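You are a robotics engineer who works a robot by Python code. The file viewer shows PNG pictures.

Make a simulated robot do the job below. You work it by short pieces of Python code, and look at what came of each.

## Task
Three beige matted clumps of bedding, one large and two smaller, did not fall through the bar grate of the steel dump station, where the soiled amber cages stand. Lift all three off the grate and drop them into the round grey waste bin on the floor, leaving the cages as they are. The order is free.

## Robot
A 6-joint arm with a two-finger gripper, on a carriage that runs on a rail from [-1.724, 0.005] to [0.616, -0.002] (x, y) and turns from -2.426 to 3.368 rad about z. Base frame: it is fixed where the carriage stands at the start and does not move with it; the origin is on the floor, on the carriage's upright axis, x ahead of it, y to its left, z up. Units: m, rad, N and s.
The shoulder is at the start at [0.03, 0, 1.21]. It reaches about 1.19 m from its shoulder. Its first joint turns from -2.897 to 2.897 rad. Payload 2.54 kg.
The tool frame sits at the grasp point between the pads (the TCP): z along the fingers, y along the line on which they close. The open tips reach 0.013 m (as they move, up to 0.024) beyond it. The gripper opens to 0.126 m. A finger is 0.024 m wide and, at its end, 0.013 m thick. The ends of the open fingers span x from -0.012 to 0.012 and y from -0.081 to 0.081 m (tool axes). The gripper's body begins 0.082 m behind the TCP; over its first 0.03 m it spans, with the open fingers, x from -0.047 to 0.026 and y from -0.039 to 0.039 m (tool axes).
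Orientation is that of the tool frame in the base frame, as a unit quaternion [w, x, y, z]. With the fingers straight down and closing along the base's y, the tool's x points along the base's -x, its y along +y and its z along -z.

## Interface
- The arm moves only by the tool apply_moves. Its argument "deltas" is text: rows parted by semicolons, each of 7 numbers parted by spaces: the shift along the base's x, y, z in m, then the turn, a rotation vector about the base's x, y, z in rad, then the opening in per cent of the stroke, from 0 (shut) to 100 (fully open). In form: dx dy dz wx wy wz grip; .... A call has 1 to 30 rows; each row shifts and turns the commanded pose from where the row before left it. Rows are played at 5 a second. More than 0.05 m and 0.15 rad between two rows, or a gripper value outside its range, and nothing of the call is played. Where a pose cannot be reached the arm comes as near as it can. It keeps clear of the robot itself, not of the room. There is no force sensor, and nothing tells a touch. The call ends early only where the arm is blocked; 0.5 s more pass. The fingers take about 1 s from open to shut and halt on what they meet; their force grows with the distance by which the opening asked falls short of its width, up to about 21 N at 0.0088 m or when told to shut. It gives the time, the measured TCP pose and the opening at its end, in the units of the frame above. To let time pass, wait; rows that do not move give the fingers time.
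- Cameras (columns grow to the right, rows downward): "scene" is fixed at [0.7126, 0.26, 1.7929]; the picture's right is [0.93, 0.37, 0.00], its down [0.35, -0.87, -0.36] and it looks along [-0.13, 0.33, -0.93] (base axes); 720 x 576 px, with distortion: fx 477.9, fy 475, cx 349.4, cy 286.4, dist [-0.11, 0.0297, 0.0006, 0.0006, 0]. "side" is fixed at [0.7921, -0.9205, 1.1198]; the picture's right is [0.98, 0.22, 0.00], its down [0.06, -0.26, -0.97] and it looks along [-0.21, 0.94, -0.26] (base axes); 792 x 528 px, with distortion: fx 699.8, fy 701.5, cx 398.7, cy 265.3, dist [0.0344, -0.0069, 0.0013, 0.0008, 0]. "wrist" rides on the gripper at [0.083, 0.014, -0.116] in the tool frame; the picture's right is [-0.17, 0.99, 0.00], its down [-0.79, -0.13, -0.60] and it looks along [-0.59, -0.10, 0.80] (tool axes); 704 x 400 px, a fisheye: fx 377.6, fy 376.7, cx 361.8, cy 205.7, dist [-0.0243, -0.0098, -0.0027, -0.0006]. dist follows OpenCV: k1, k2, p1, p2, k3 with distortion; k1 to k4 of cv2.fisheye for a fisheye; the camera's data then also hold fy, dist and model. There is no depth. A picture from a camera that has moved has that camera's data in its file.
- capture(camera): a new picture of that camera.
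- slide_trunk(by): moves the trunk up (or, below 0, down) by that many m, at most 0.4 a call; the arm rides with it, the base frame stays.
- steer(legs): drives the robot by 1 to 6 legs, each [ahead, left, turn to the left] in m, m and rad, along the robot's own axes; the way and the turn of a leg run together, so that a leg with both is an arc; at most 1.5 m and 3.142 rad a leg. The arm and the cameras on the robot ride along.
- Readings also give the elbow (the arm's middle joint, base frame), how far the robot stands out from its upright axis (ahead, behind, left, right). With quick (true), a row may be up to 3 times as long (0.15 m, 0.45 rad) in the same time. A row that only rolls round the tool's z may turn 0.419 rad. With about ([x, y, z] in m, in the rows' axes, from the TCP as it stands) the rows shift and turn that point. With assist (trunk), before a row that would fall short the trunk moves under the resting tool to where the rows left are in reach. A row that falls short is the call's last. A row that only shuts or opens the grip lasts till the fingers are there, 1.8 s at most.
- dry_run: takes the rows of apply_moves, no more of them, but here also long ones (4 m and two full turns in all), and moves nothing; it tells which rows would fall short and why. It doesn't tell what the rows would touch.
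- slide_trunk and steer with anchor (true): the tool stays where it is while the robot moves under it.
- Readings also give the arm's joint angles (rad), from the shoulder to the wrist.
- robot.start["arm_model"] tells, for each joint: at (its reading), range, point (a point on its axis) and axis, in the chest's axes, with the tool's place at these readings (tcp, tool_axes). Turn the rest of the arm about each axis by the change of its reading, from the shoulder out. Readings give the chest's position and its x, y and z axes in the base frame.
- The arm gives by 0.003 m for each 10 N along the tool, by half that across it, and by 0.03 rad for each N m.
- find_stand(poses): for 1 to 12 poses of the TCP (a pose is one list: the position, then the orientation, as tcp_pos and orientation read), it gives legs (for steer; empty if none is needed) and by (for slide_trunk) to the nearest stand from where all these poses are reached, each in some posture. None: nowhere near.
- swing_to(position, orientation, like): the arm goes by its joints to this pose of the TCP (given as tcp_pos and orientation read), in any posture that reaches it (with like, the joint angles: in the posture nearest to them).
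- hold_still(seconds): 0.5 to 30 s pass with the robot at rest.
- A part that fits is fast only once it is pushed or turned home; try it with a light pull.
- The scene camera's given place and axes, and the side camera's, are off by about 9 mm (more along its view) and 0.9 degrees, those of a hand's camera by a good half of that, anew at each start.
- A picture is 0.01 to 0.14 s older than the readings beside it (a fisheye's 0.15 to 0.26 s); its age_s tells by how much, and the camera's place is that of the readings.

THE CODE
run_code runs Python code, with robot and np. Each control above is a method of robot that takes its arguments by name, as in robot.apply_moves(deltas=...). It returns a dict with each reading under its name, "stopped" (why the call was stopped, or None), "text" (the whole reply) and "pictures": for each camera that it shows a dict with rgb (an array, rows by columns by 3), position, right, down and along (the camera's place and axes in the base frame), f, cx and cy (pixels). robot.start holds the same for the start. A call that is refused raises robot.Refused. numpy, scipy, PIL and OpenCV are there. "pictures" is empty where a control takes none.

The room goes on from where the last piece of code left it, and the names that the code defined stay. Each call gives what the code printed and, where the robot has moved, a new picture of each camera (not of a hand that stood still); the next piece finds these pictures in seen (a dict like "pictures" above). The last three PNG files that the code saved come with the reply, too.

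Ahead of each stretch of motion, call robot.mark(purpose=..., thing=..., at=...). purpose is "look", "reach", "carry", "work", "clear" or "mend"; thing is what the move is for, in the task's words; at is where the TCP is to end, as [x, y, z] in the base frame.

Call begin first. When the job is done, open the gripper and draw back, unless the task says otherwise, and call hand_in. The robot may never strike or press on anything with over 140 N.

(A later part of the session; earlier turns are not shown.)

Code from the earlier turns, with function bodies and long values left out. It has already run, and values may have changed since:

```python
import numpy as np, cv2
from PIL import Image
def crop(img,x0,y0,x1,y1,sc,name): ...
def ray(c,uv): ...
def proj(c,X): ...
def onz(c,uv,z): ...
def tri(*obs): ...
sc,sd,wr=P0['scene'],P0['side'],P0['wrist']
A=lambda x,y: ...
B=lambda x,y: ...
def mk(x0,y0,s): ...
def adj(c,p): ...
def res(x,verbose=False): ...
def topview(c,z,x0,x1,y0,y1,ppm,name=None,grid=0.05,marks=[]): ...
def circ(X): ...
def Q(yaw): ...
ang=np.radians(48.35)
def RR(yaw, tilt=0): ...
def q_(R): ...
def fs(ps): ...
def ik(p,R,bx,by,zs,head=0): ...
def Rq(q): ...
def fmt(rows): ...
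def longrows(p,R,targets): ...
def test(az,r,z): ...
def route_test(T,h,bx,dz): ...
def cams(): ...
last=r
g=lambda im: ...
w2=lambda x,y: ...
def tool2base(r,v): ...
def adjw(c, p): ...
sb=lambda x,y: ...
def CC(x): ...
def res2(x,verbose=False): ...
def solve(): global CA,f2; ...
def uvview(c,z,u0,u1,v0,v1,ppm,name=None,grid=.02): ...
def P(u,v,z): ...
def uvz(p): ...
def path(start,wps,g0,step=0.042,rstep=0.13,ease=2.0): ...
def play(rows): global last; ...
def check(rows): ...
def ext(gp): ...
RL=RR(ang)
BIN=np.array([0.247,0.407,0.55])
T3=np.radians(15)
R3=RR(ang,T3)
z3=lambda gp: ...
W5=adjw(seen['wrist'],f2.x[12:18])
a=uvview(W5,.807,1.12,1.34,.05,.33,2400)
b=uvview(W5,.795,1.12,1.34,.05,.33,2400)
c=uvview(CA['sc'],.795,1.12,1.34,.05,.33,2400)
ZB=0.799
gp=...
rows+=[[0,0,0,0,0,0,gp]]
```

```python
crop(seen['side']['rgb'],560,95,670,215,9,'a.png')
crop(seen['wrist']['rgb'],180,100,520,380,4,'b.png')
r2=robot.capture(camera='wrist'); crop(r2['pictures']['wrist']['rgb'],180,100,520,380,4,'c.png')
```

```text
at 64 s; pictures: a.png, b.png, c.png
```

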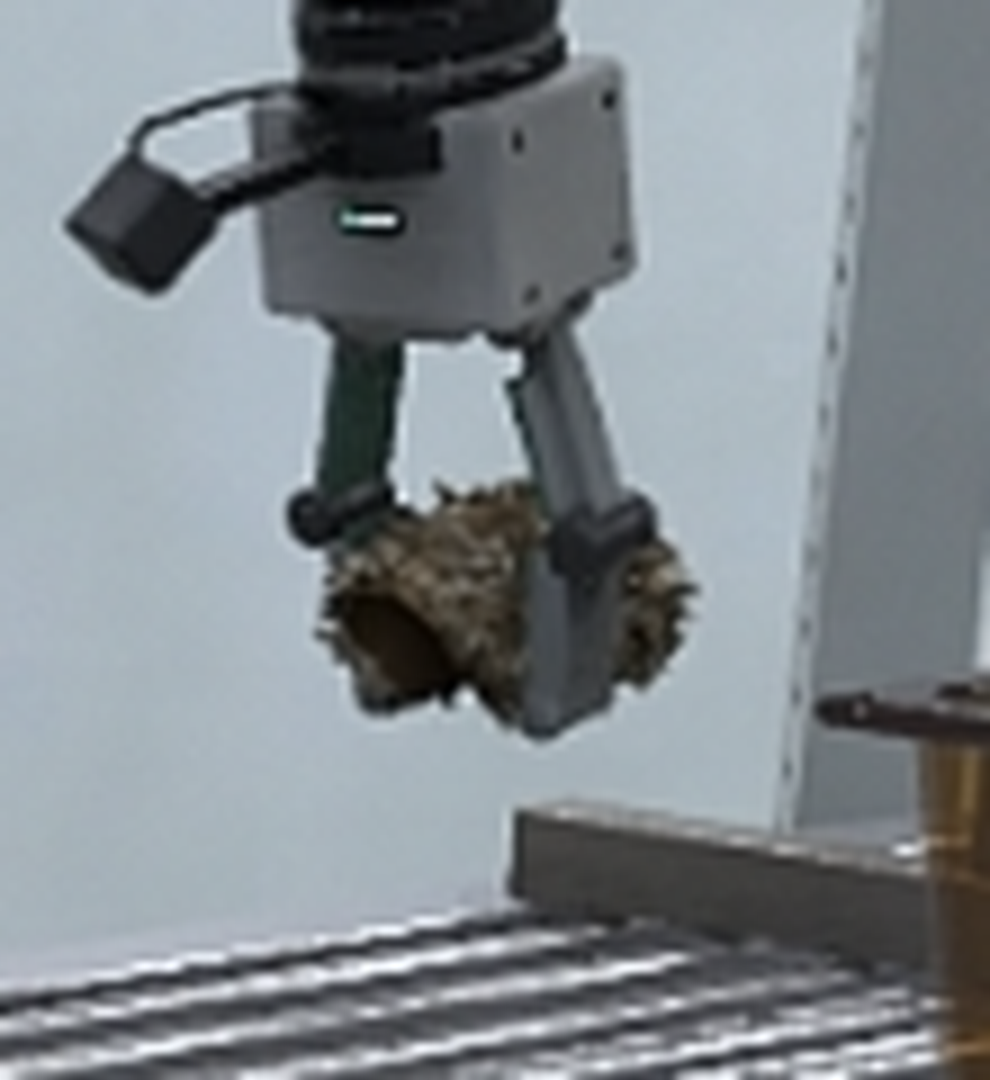

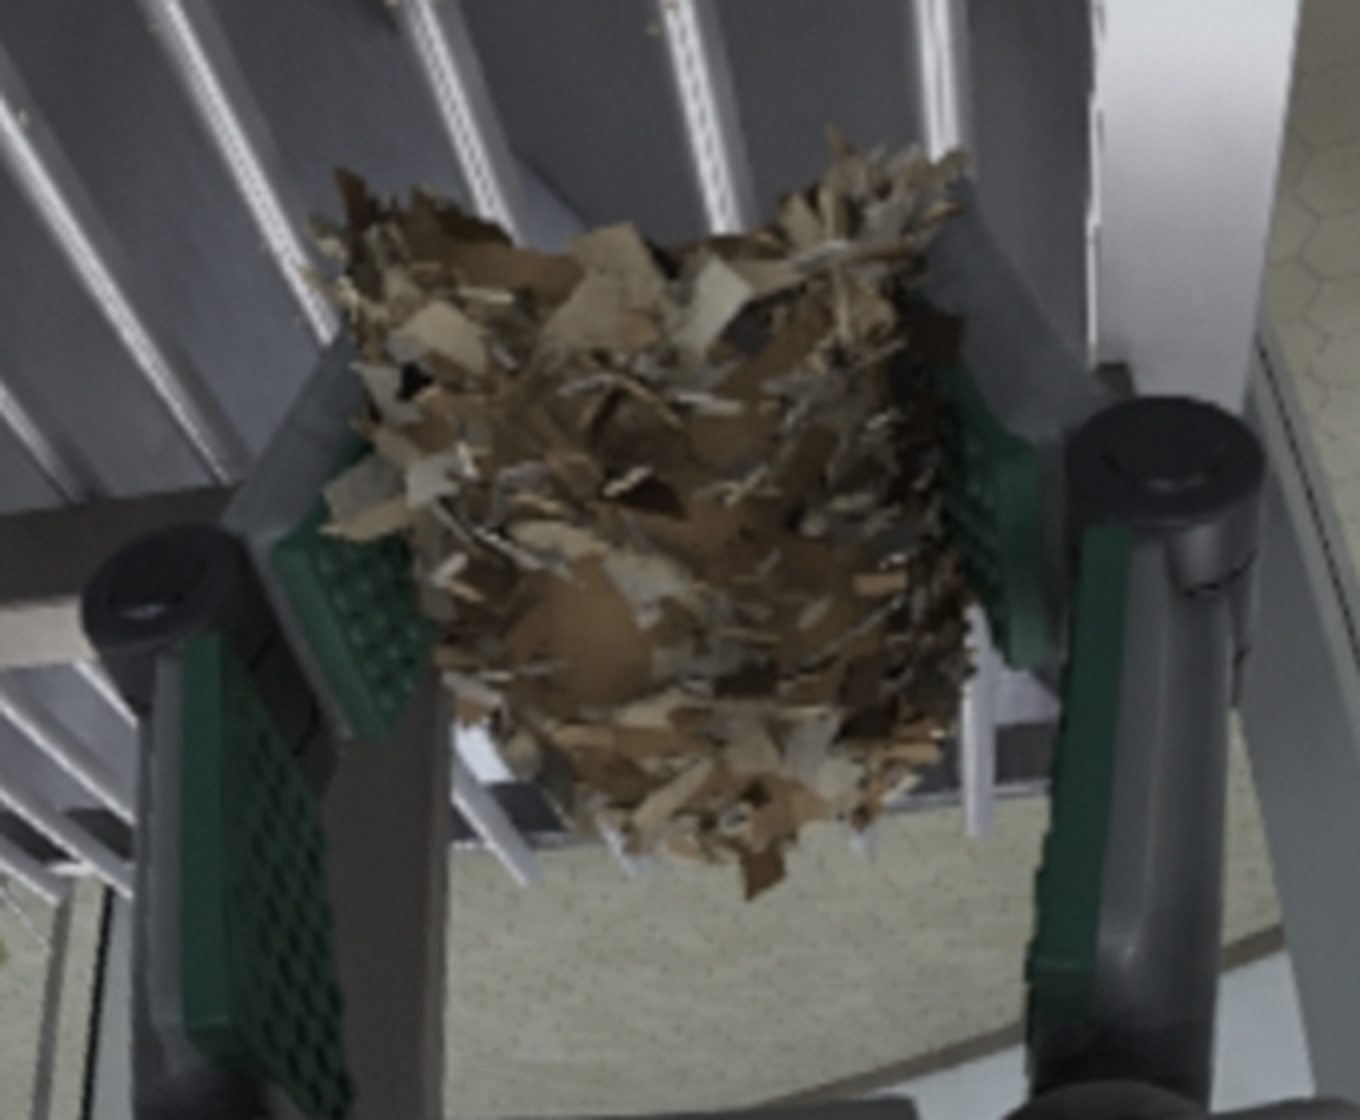

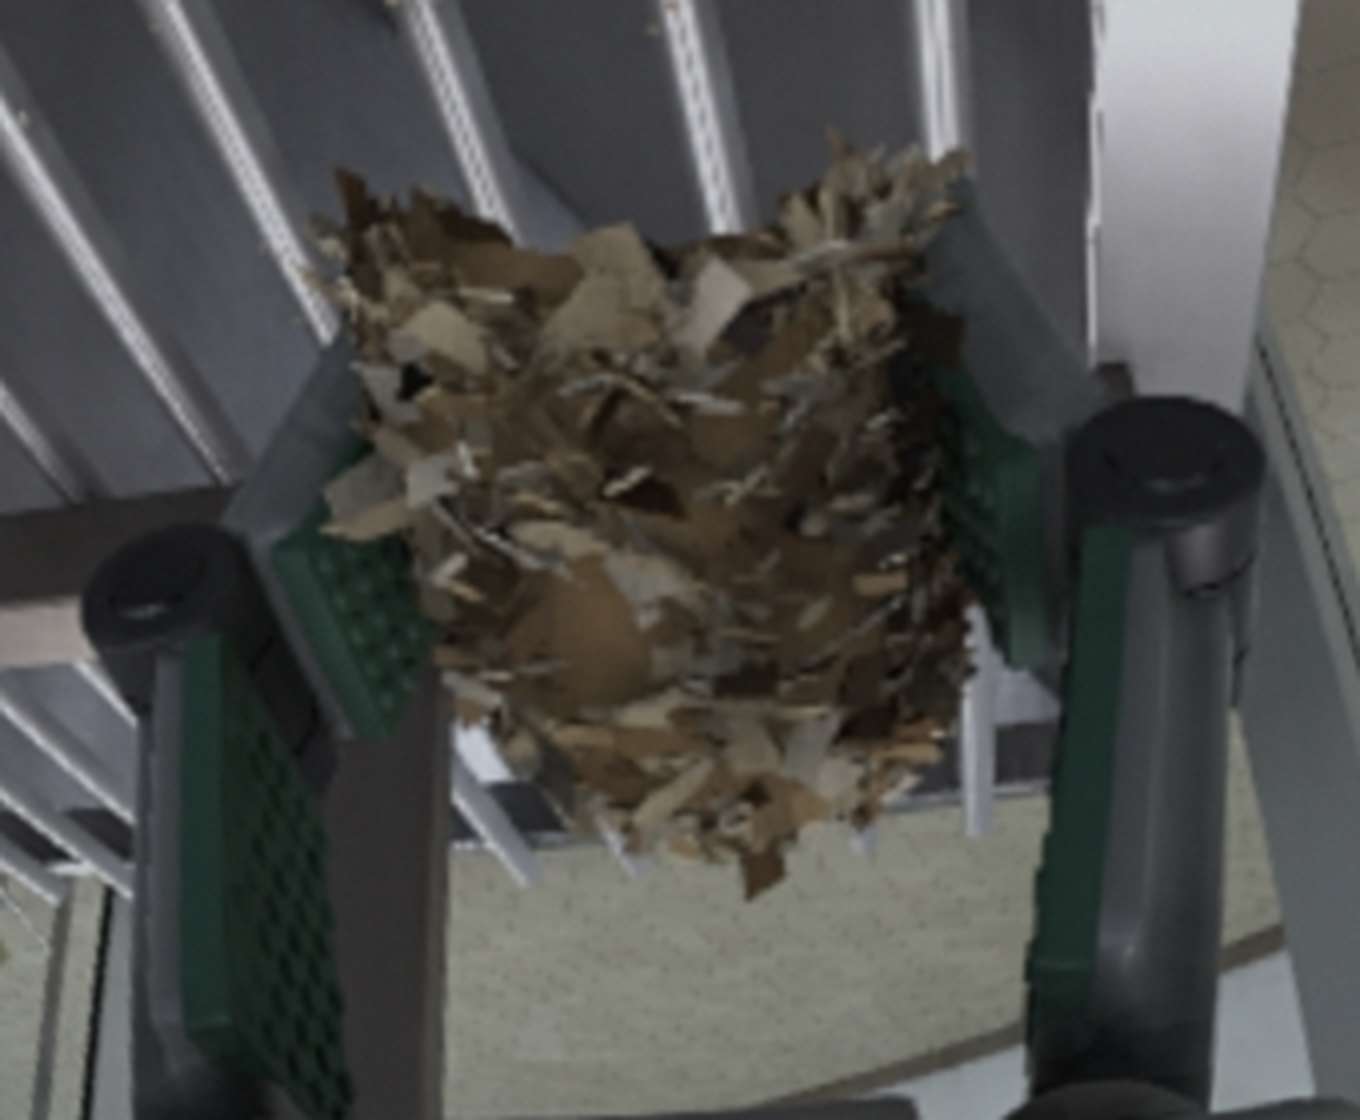

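```python
rows=path(last,[([0.72,0.67,0.90],RR(ang,.2),30),([0.50,0.55,0.88],RR(ang,.11),30),([0.325,0.455,0.755],RR(ang,.03),30),(BIN,RL,30)],30,step=.04,ease=3)
if check(rows): play(rows)
```

```text
27 every row is in reach
stopped None t 69.7 tcp [0.247, 0.4067, 0.5517] uvz [ 0.468  -0.0857  0.5517] q [0.002, -0.409, 0.912, -0.001] w 0.0363 j [-0.757, 0.794, 0.0, 2.873, -0.003, 1.574, 1.499]
at 70 s; pictures: scene, wrist, side
```

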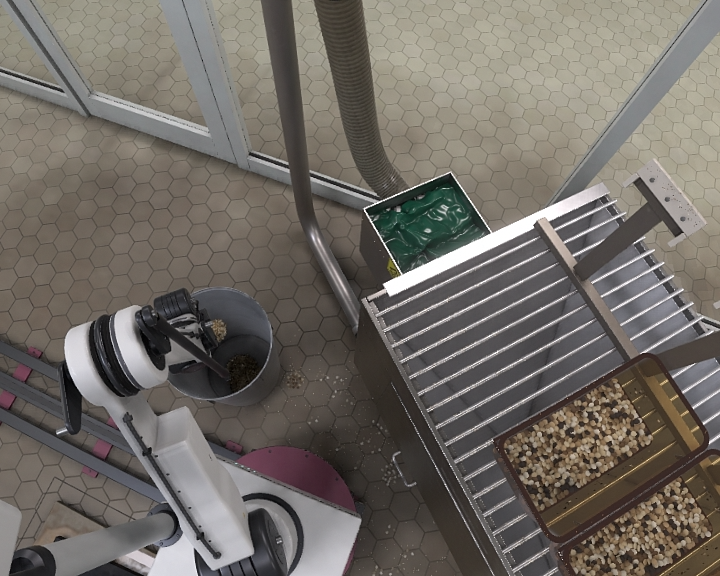

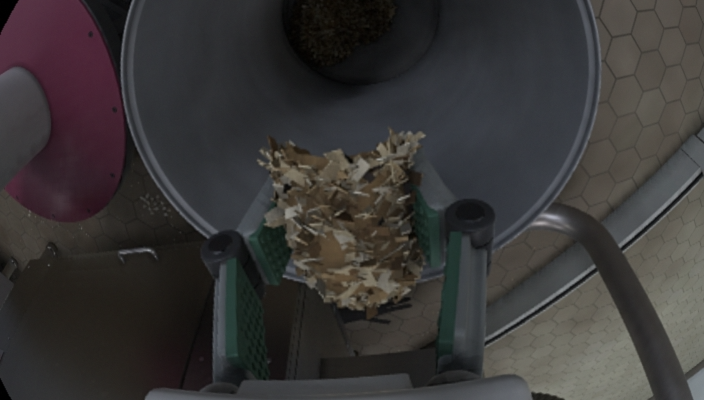

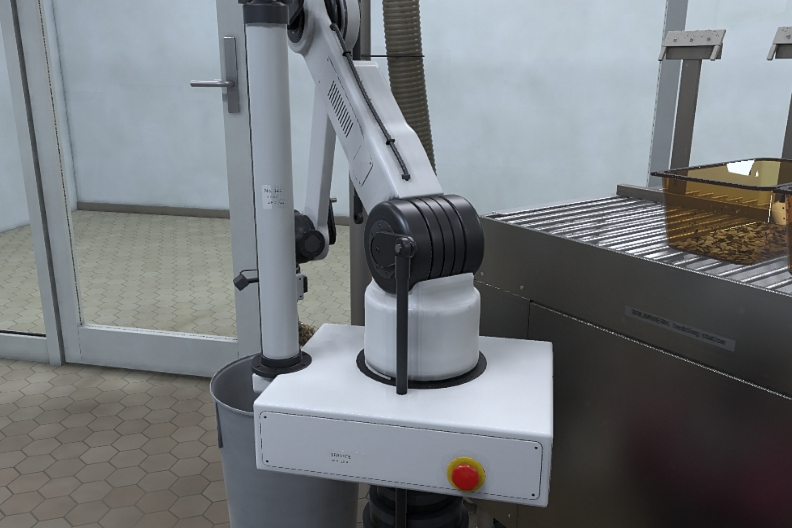

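```python
END=[0.27,0.50,0.85]
robot.mark(purpose="clear",thing="far small clump of bedding",at=END)
rows=[[0,0,0,0,0,0,65],[0,0,0,0,0,0,100],[0,0,0,0,0,0,100],[0,0,0,0,0,0,100]]+path(last,[([0.25,0.43,0.70],RL,100),(END,RL,100)],100,step=.045)
if check(rows): play(rows)
```

```text
14 every row is in reach
stopped None t 74.0 tcp [0.2711, 0.5009, 0.8491] uvz [ 0.5544 -0.1303  0.8491] q [-0.002, -0.407, 0.913, 0.003] w 0.1243 j [-0.613, 0.295, 0.0, 2.121, 0.002, 1.566, 1.356]
at 74 s; pictures: scene, wrist, side
```

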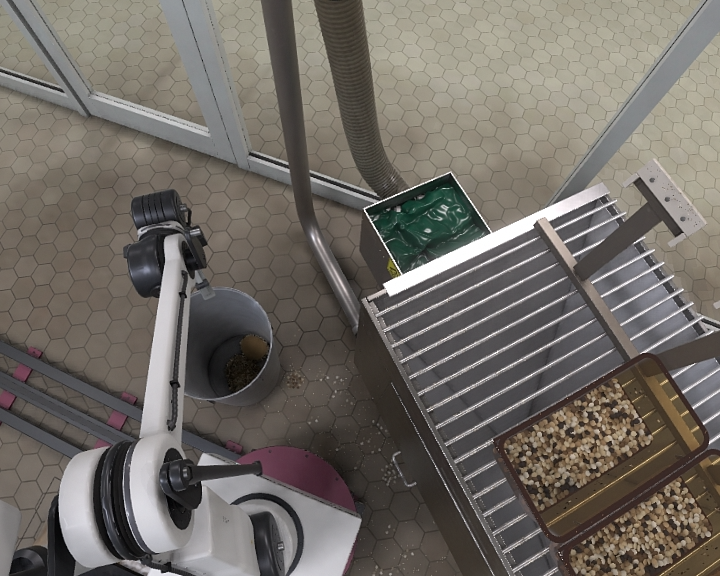

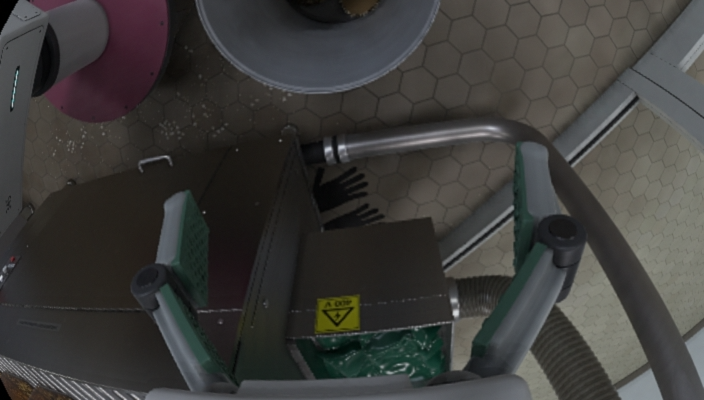

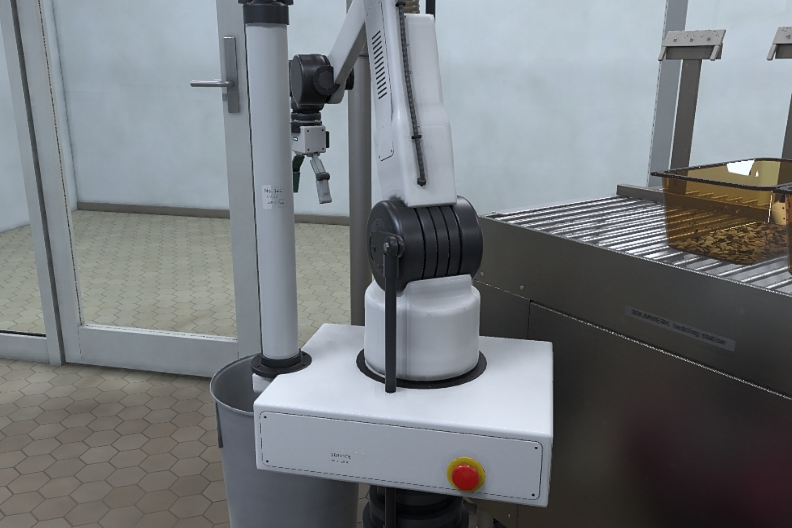

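```python
e=robot.capture(camera='scene')['pictures']['scene']['rgb']
a=np.hstack([sc['rgb'][275:425,170:320],e[275:425,170:320]]); a=(255*(a/255.)**.7).astype(np.uint8); Image.fromarray(a).resize((1500,750),Image.LANCZOS).save('a.png')
Image.fromarray(np.hstack([sc['rgb'][150:576,340:720],e[150:576,340:720]])).resize((1520,852),Image.LANCZOS).save('b.png')
for n,(x0,y0,x1,y1) in {'cage1':(500,370,692,530),'cage2':(592,480,720,576),'bin':(200,284,280,332)}.items():
    print(n,cv2.phaseCorrelate(g(sc['rgb'][y0:y1,x0:x1]),g(e[y0:y1,x0:x1])))
```

```text
cage1 ((0.005553723680392864, -0.003591028443338473), 0.9970620915293693)
cage2 ((-0.004534670318250278, 0.006664962783311523), 1.000533309163681)
bin ((-0.11075261266325498, 0.413886340187112), 0.6906736205021541)
at 74 s; pictures: a.png, b.png
```

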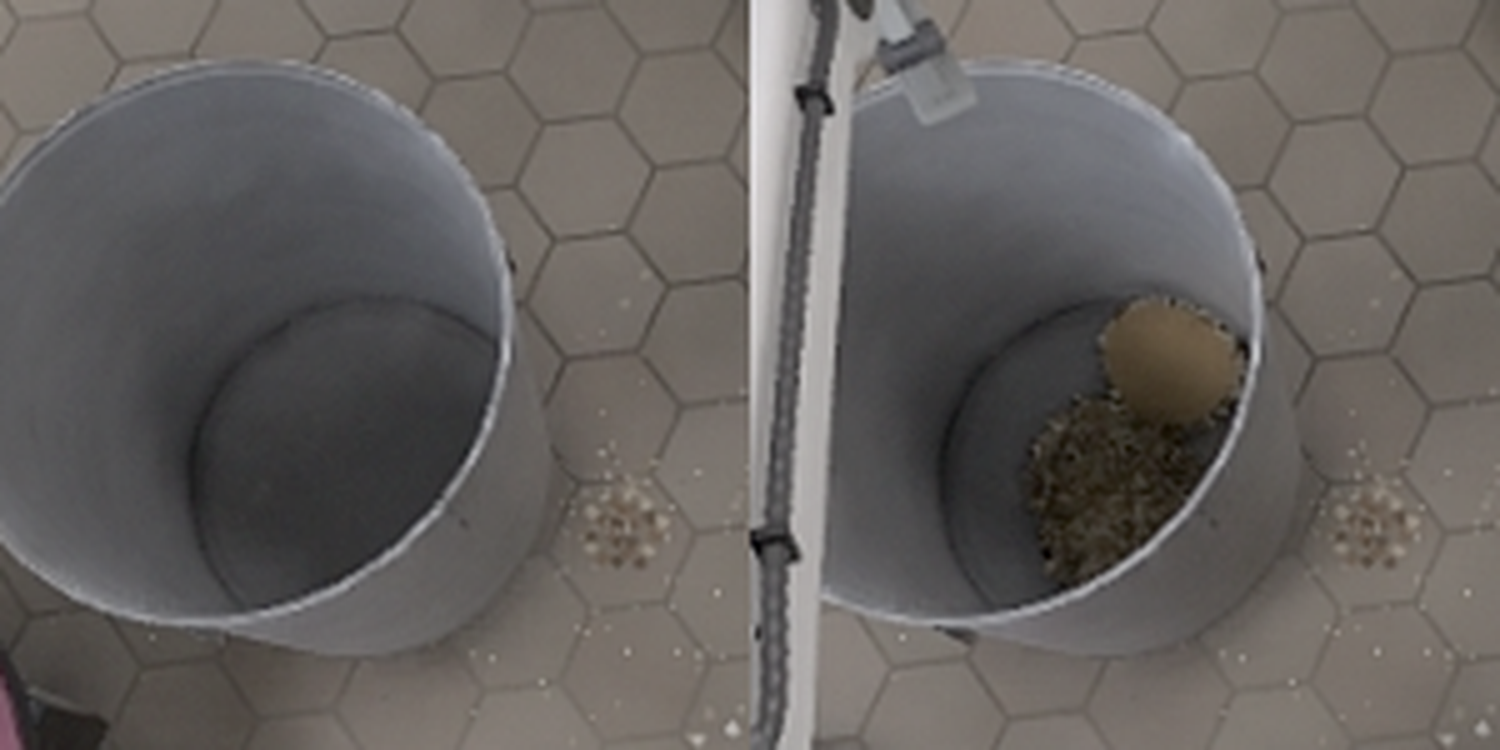

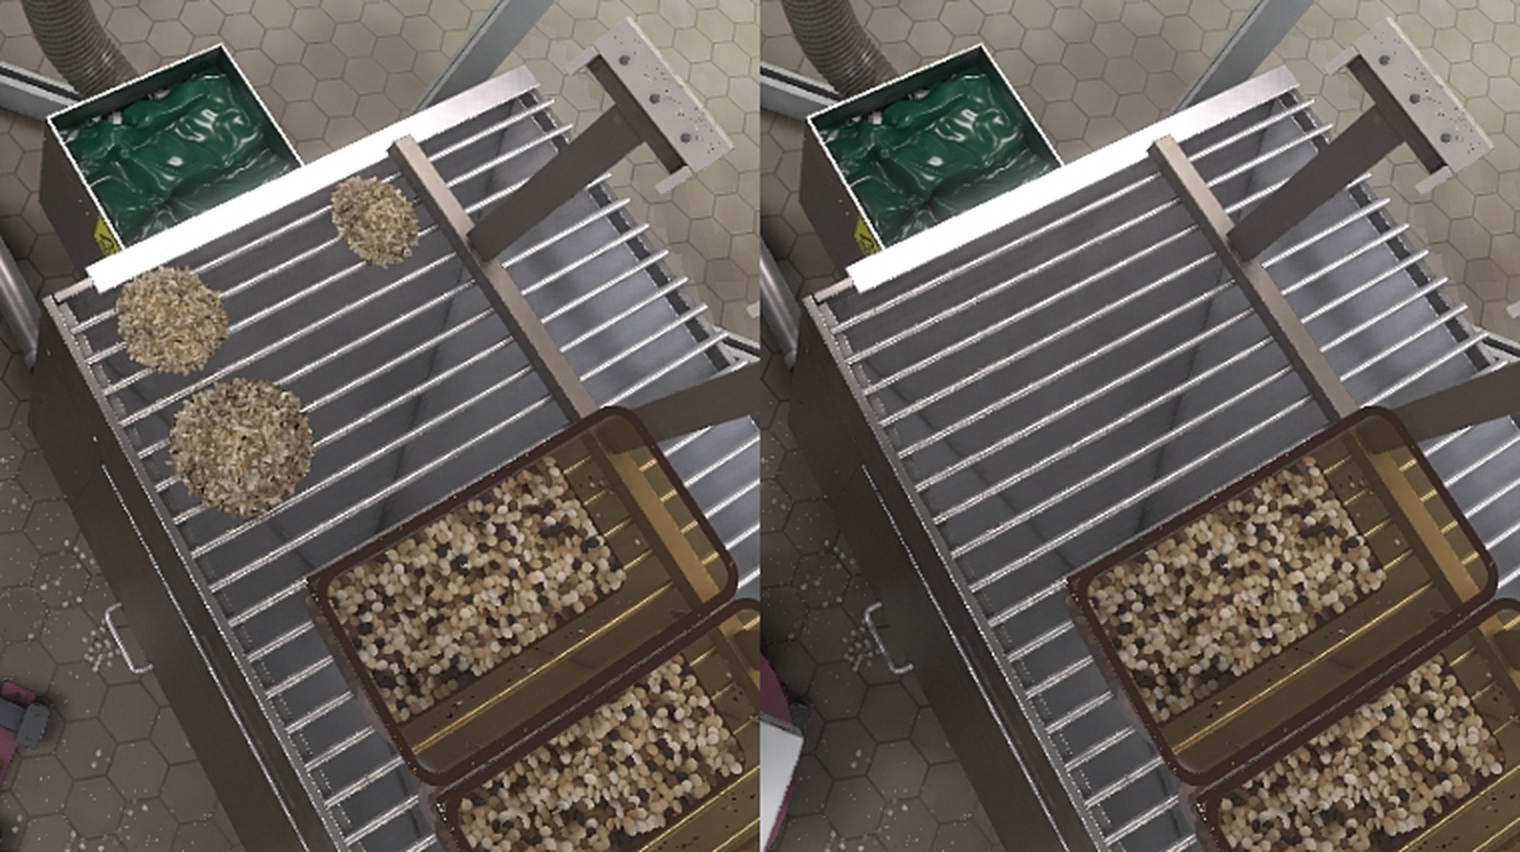

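Request:
hand_in()

```text
Handed in.
```

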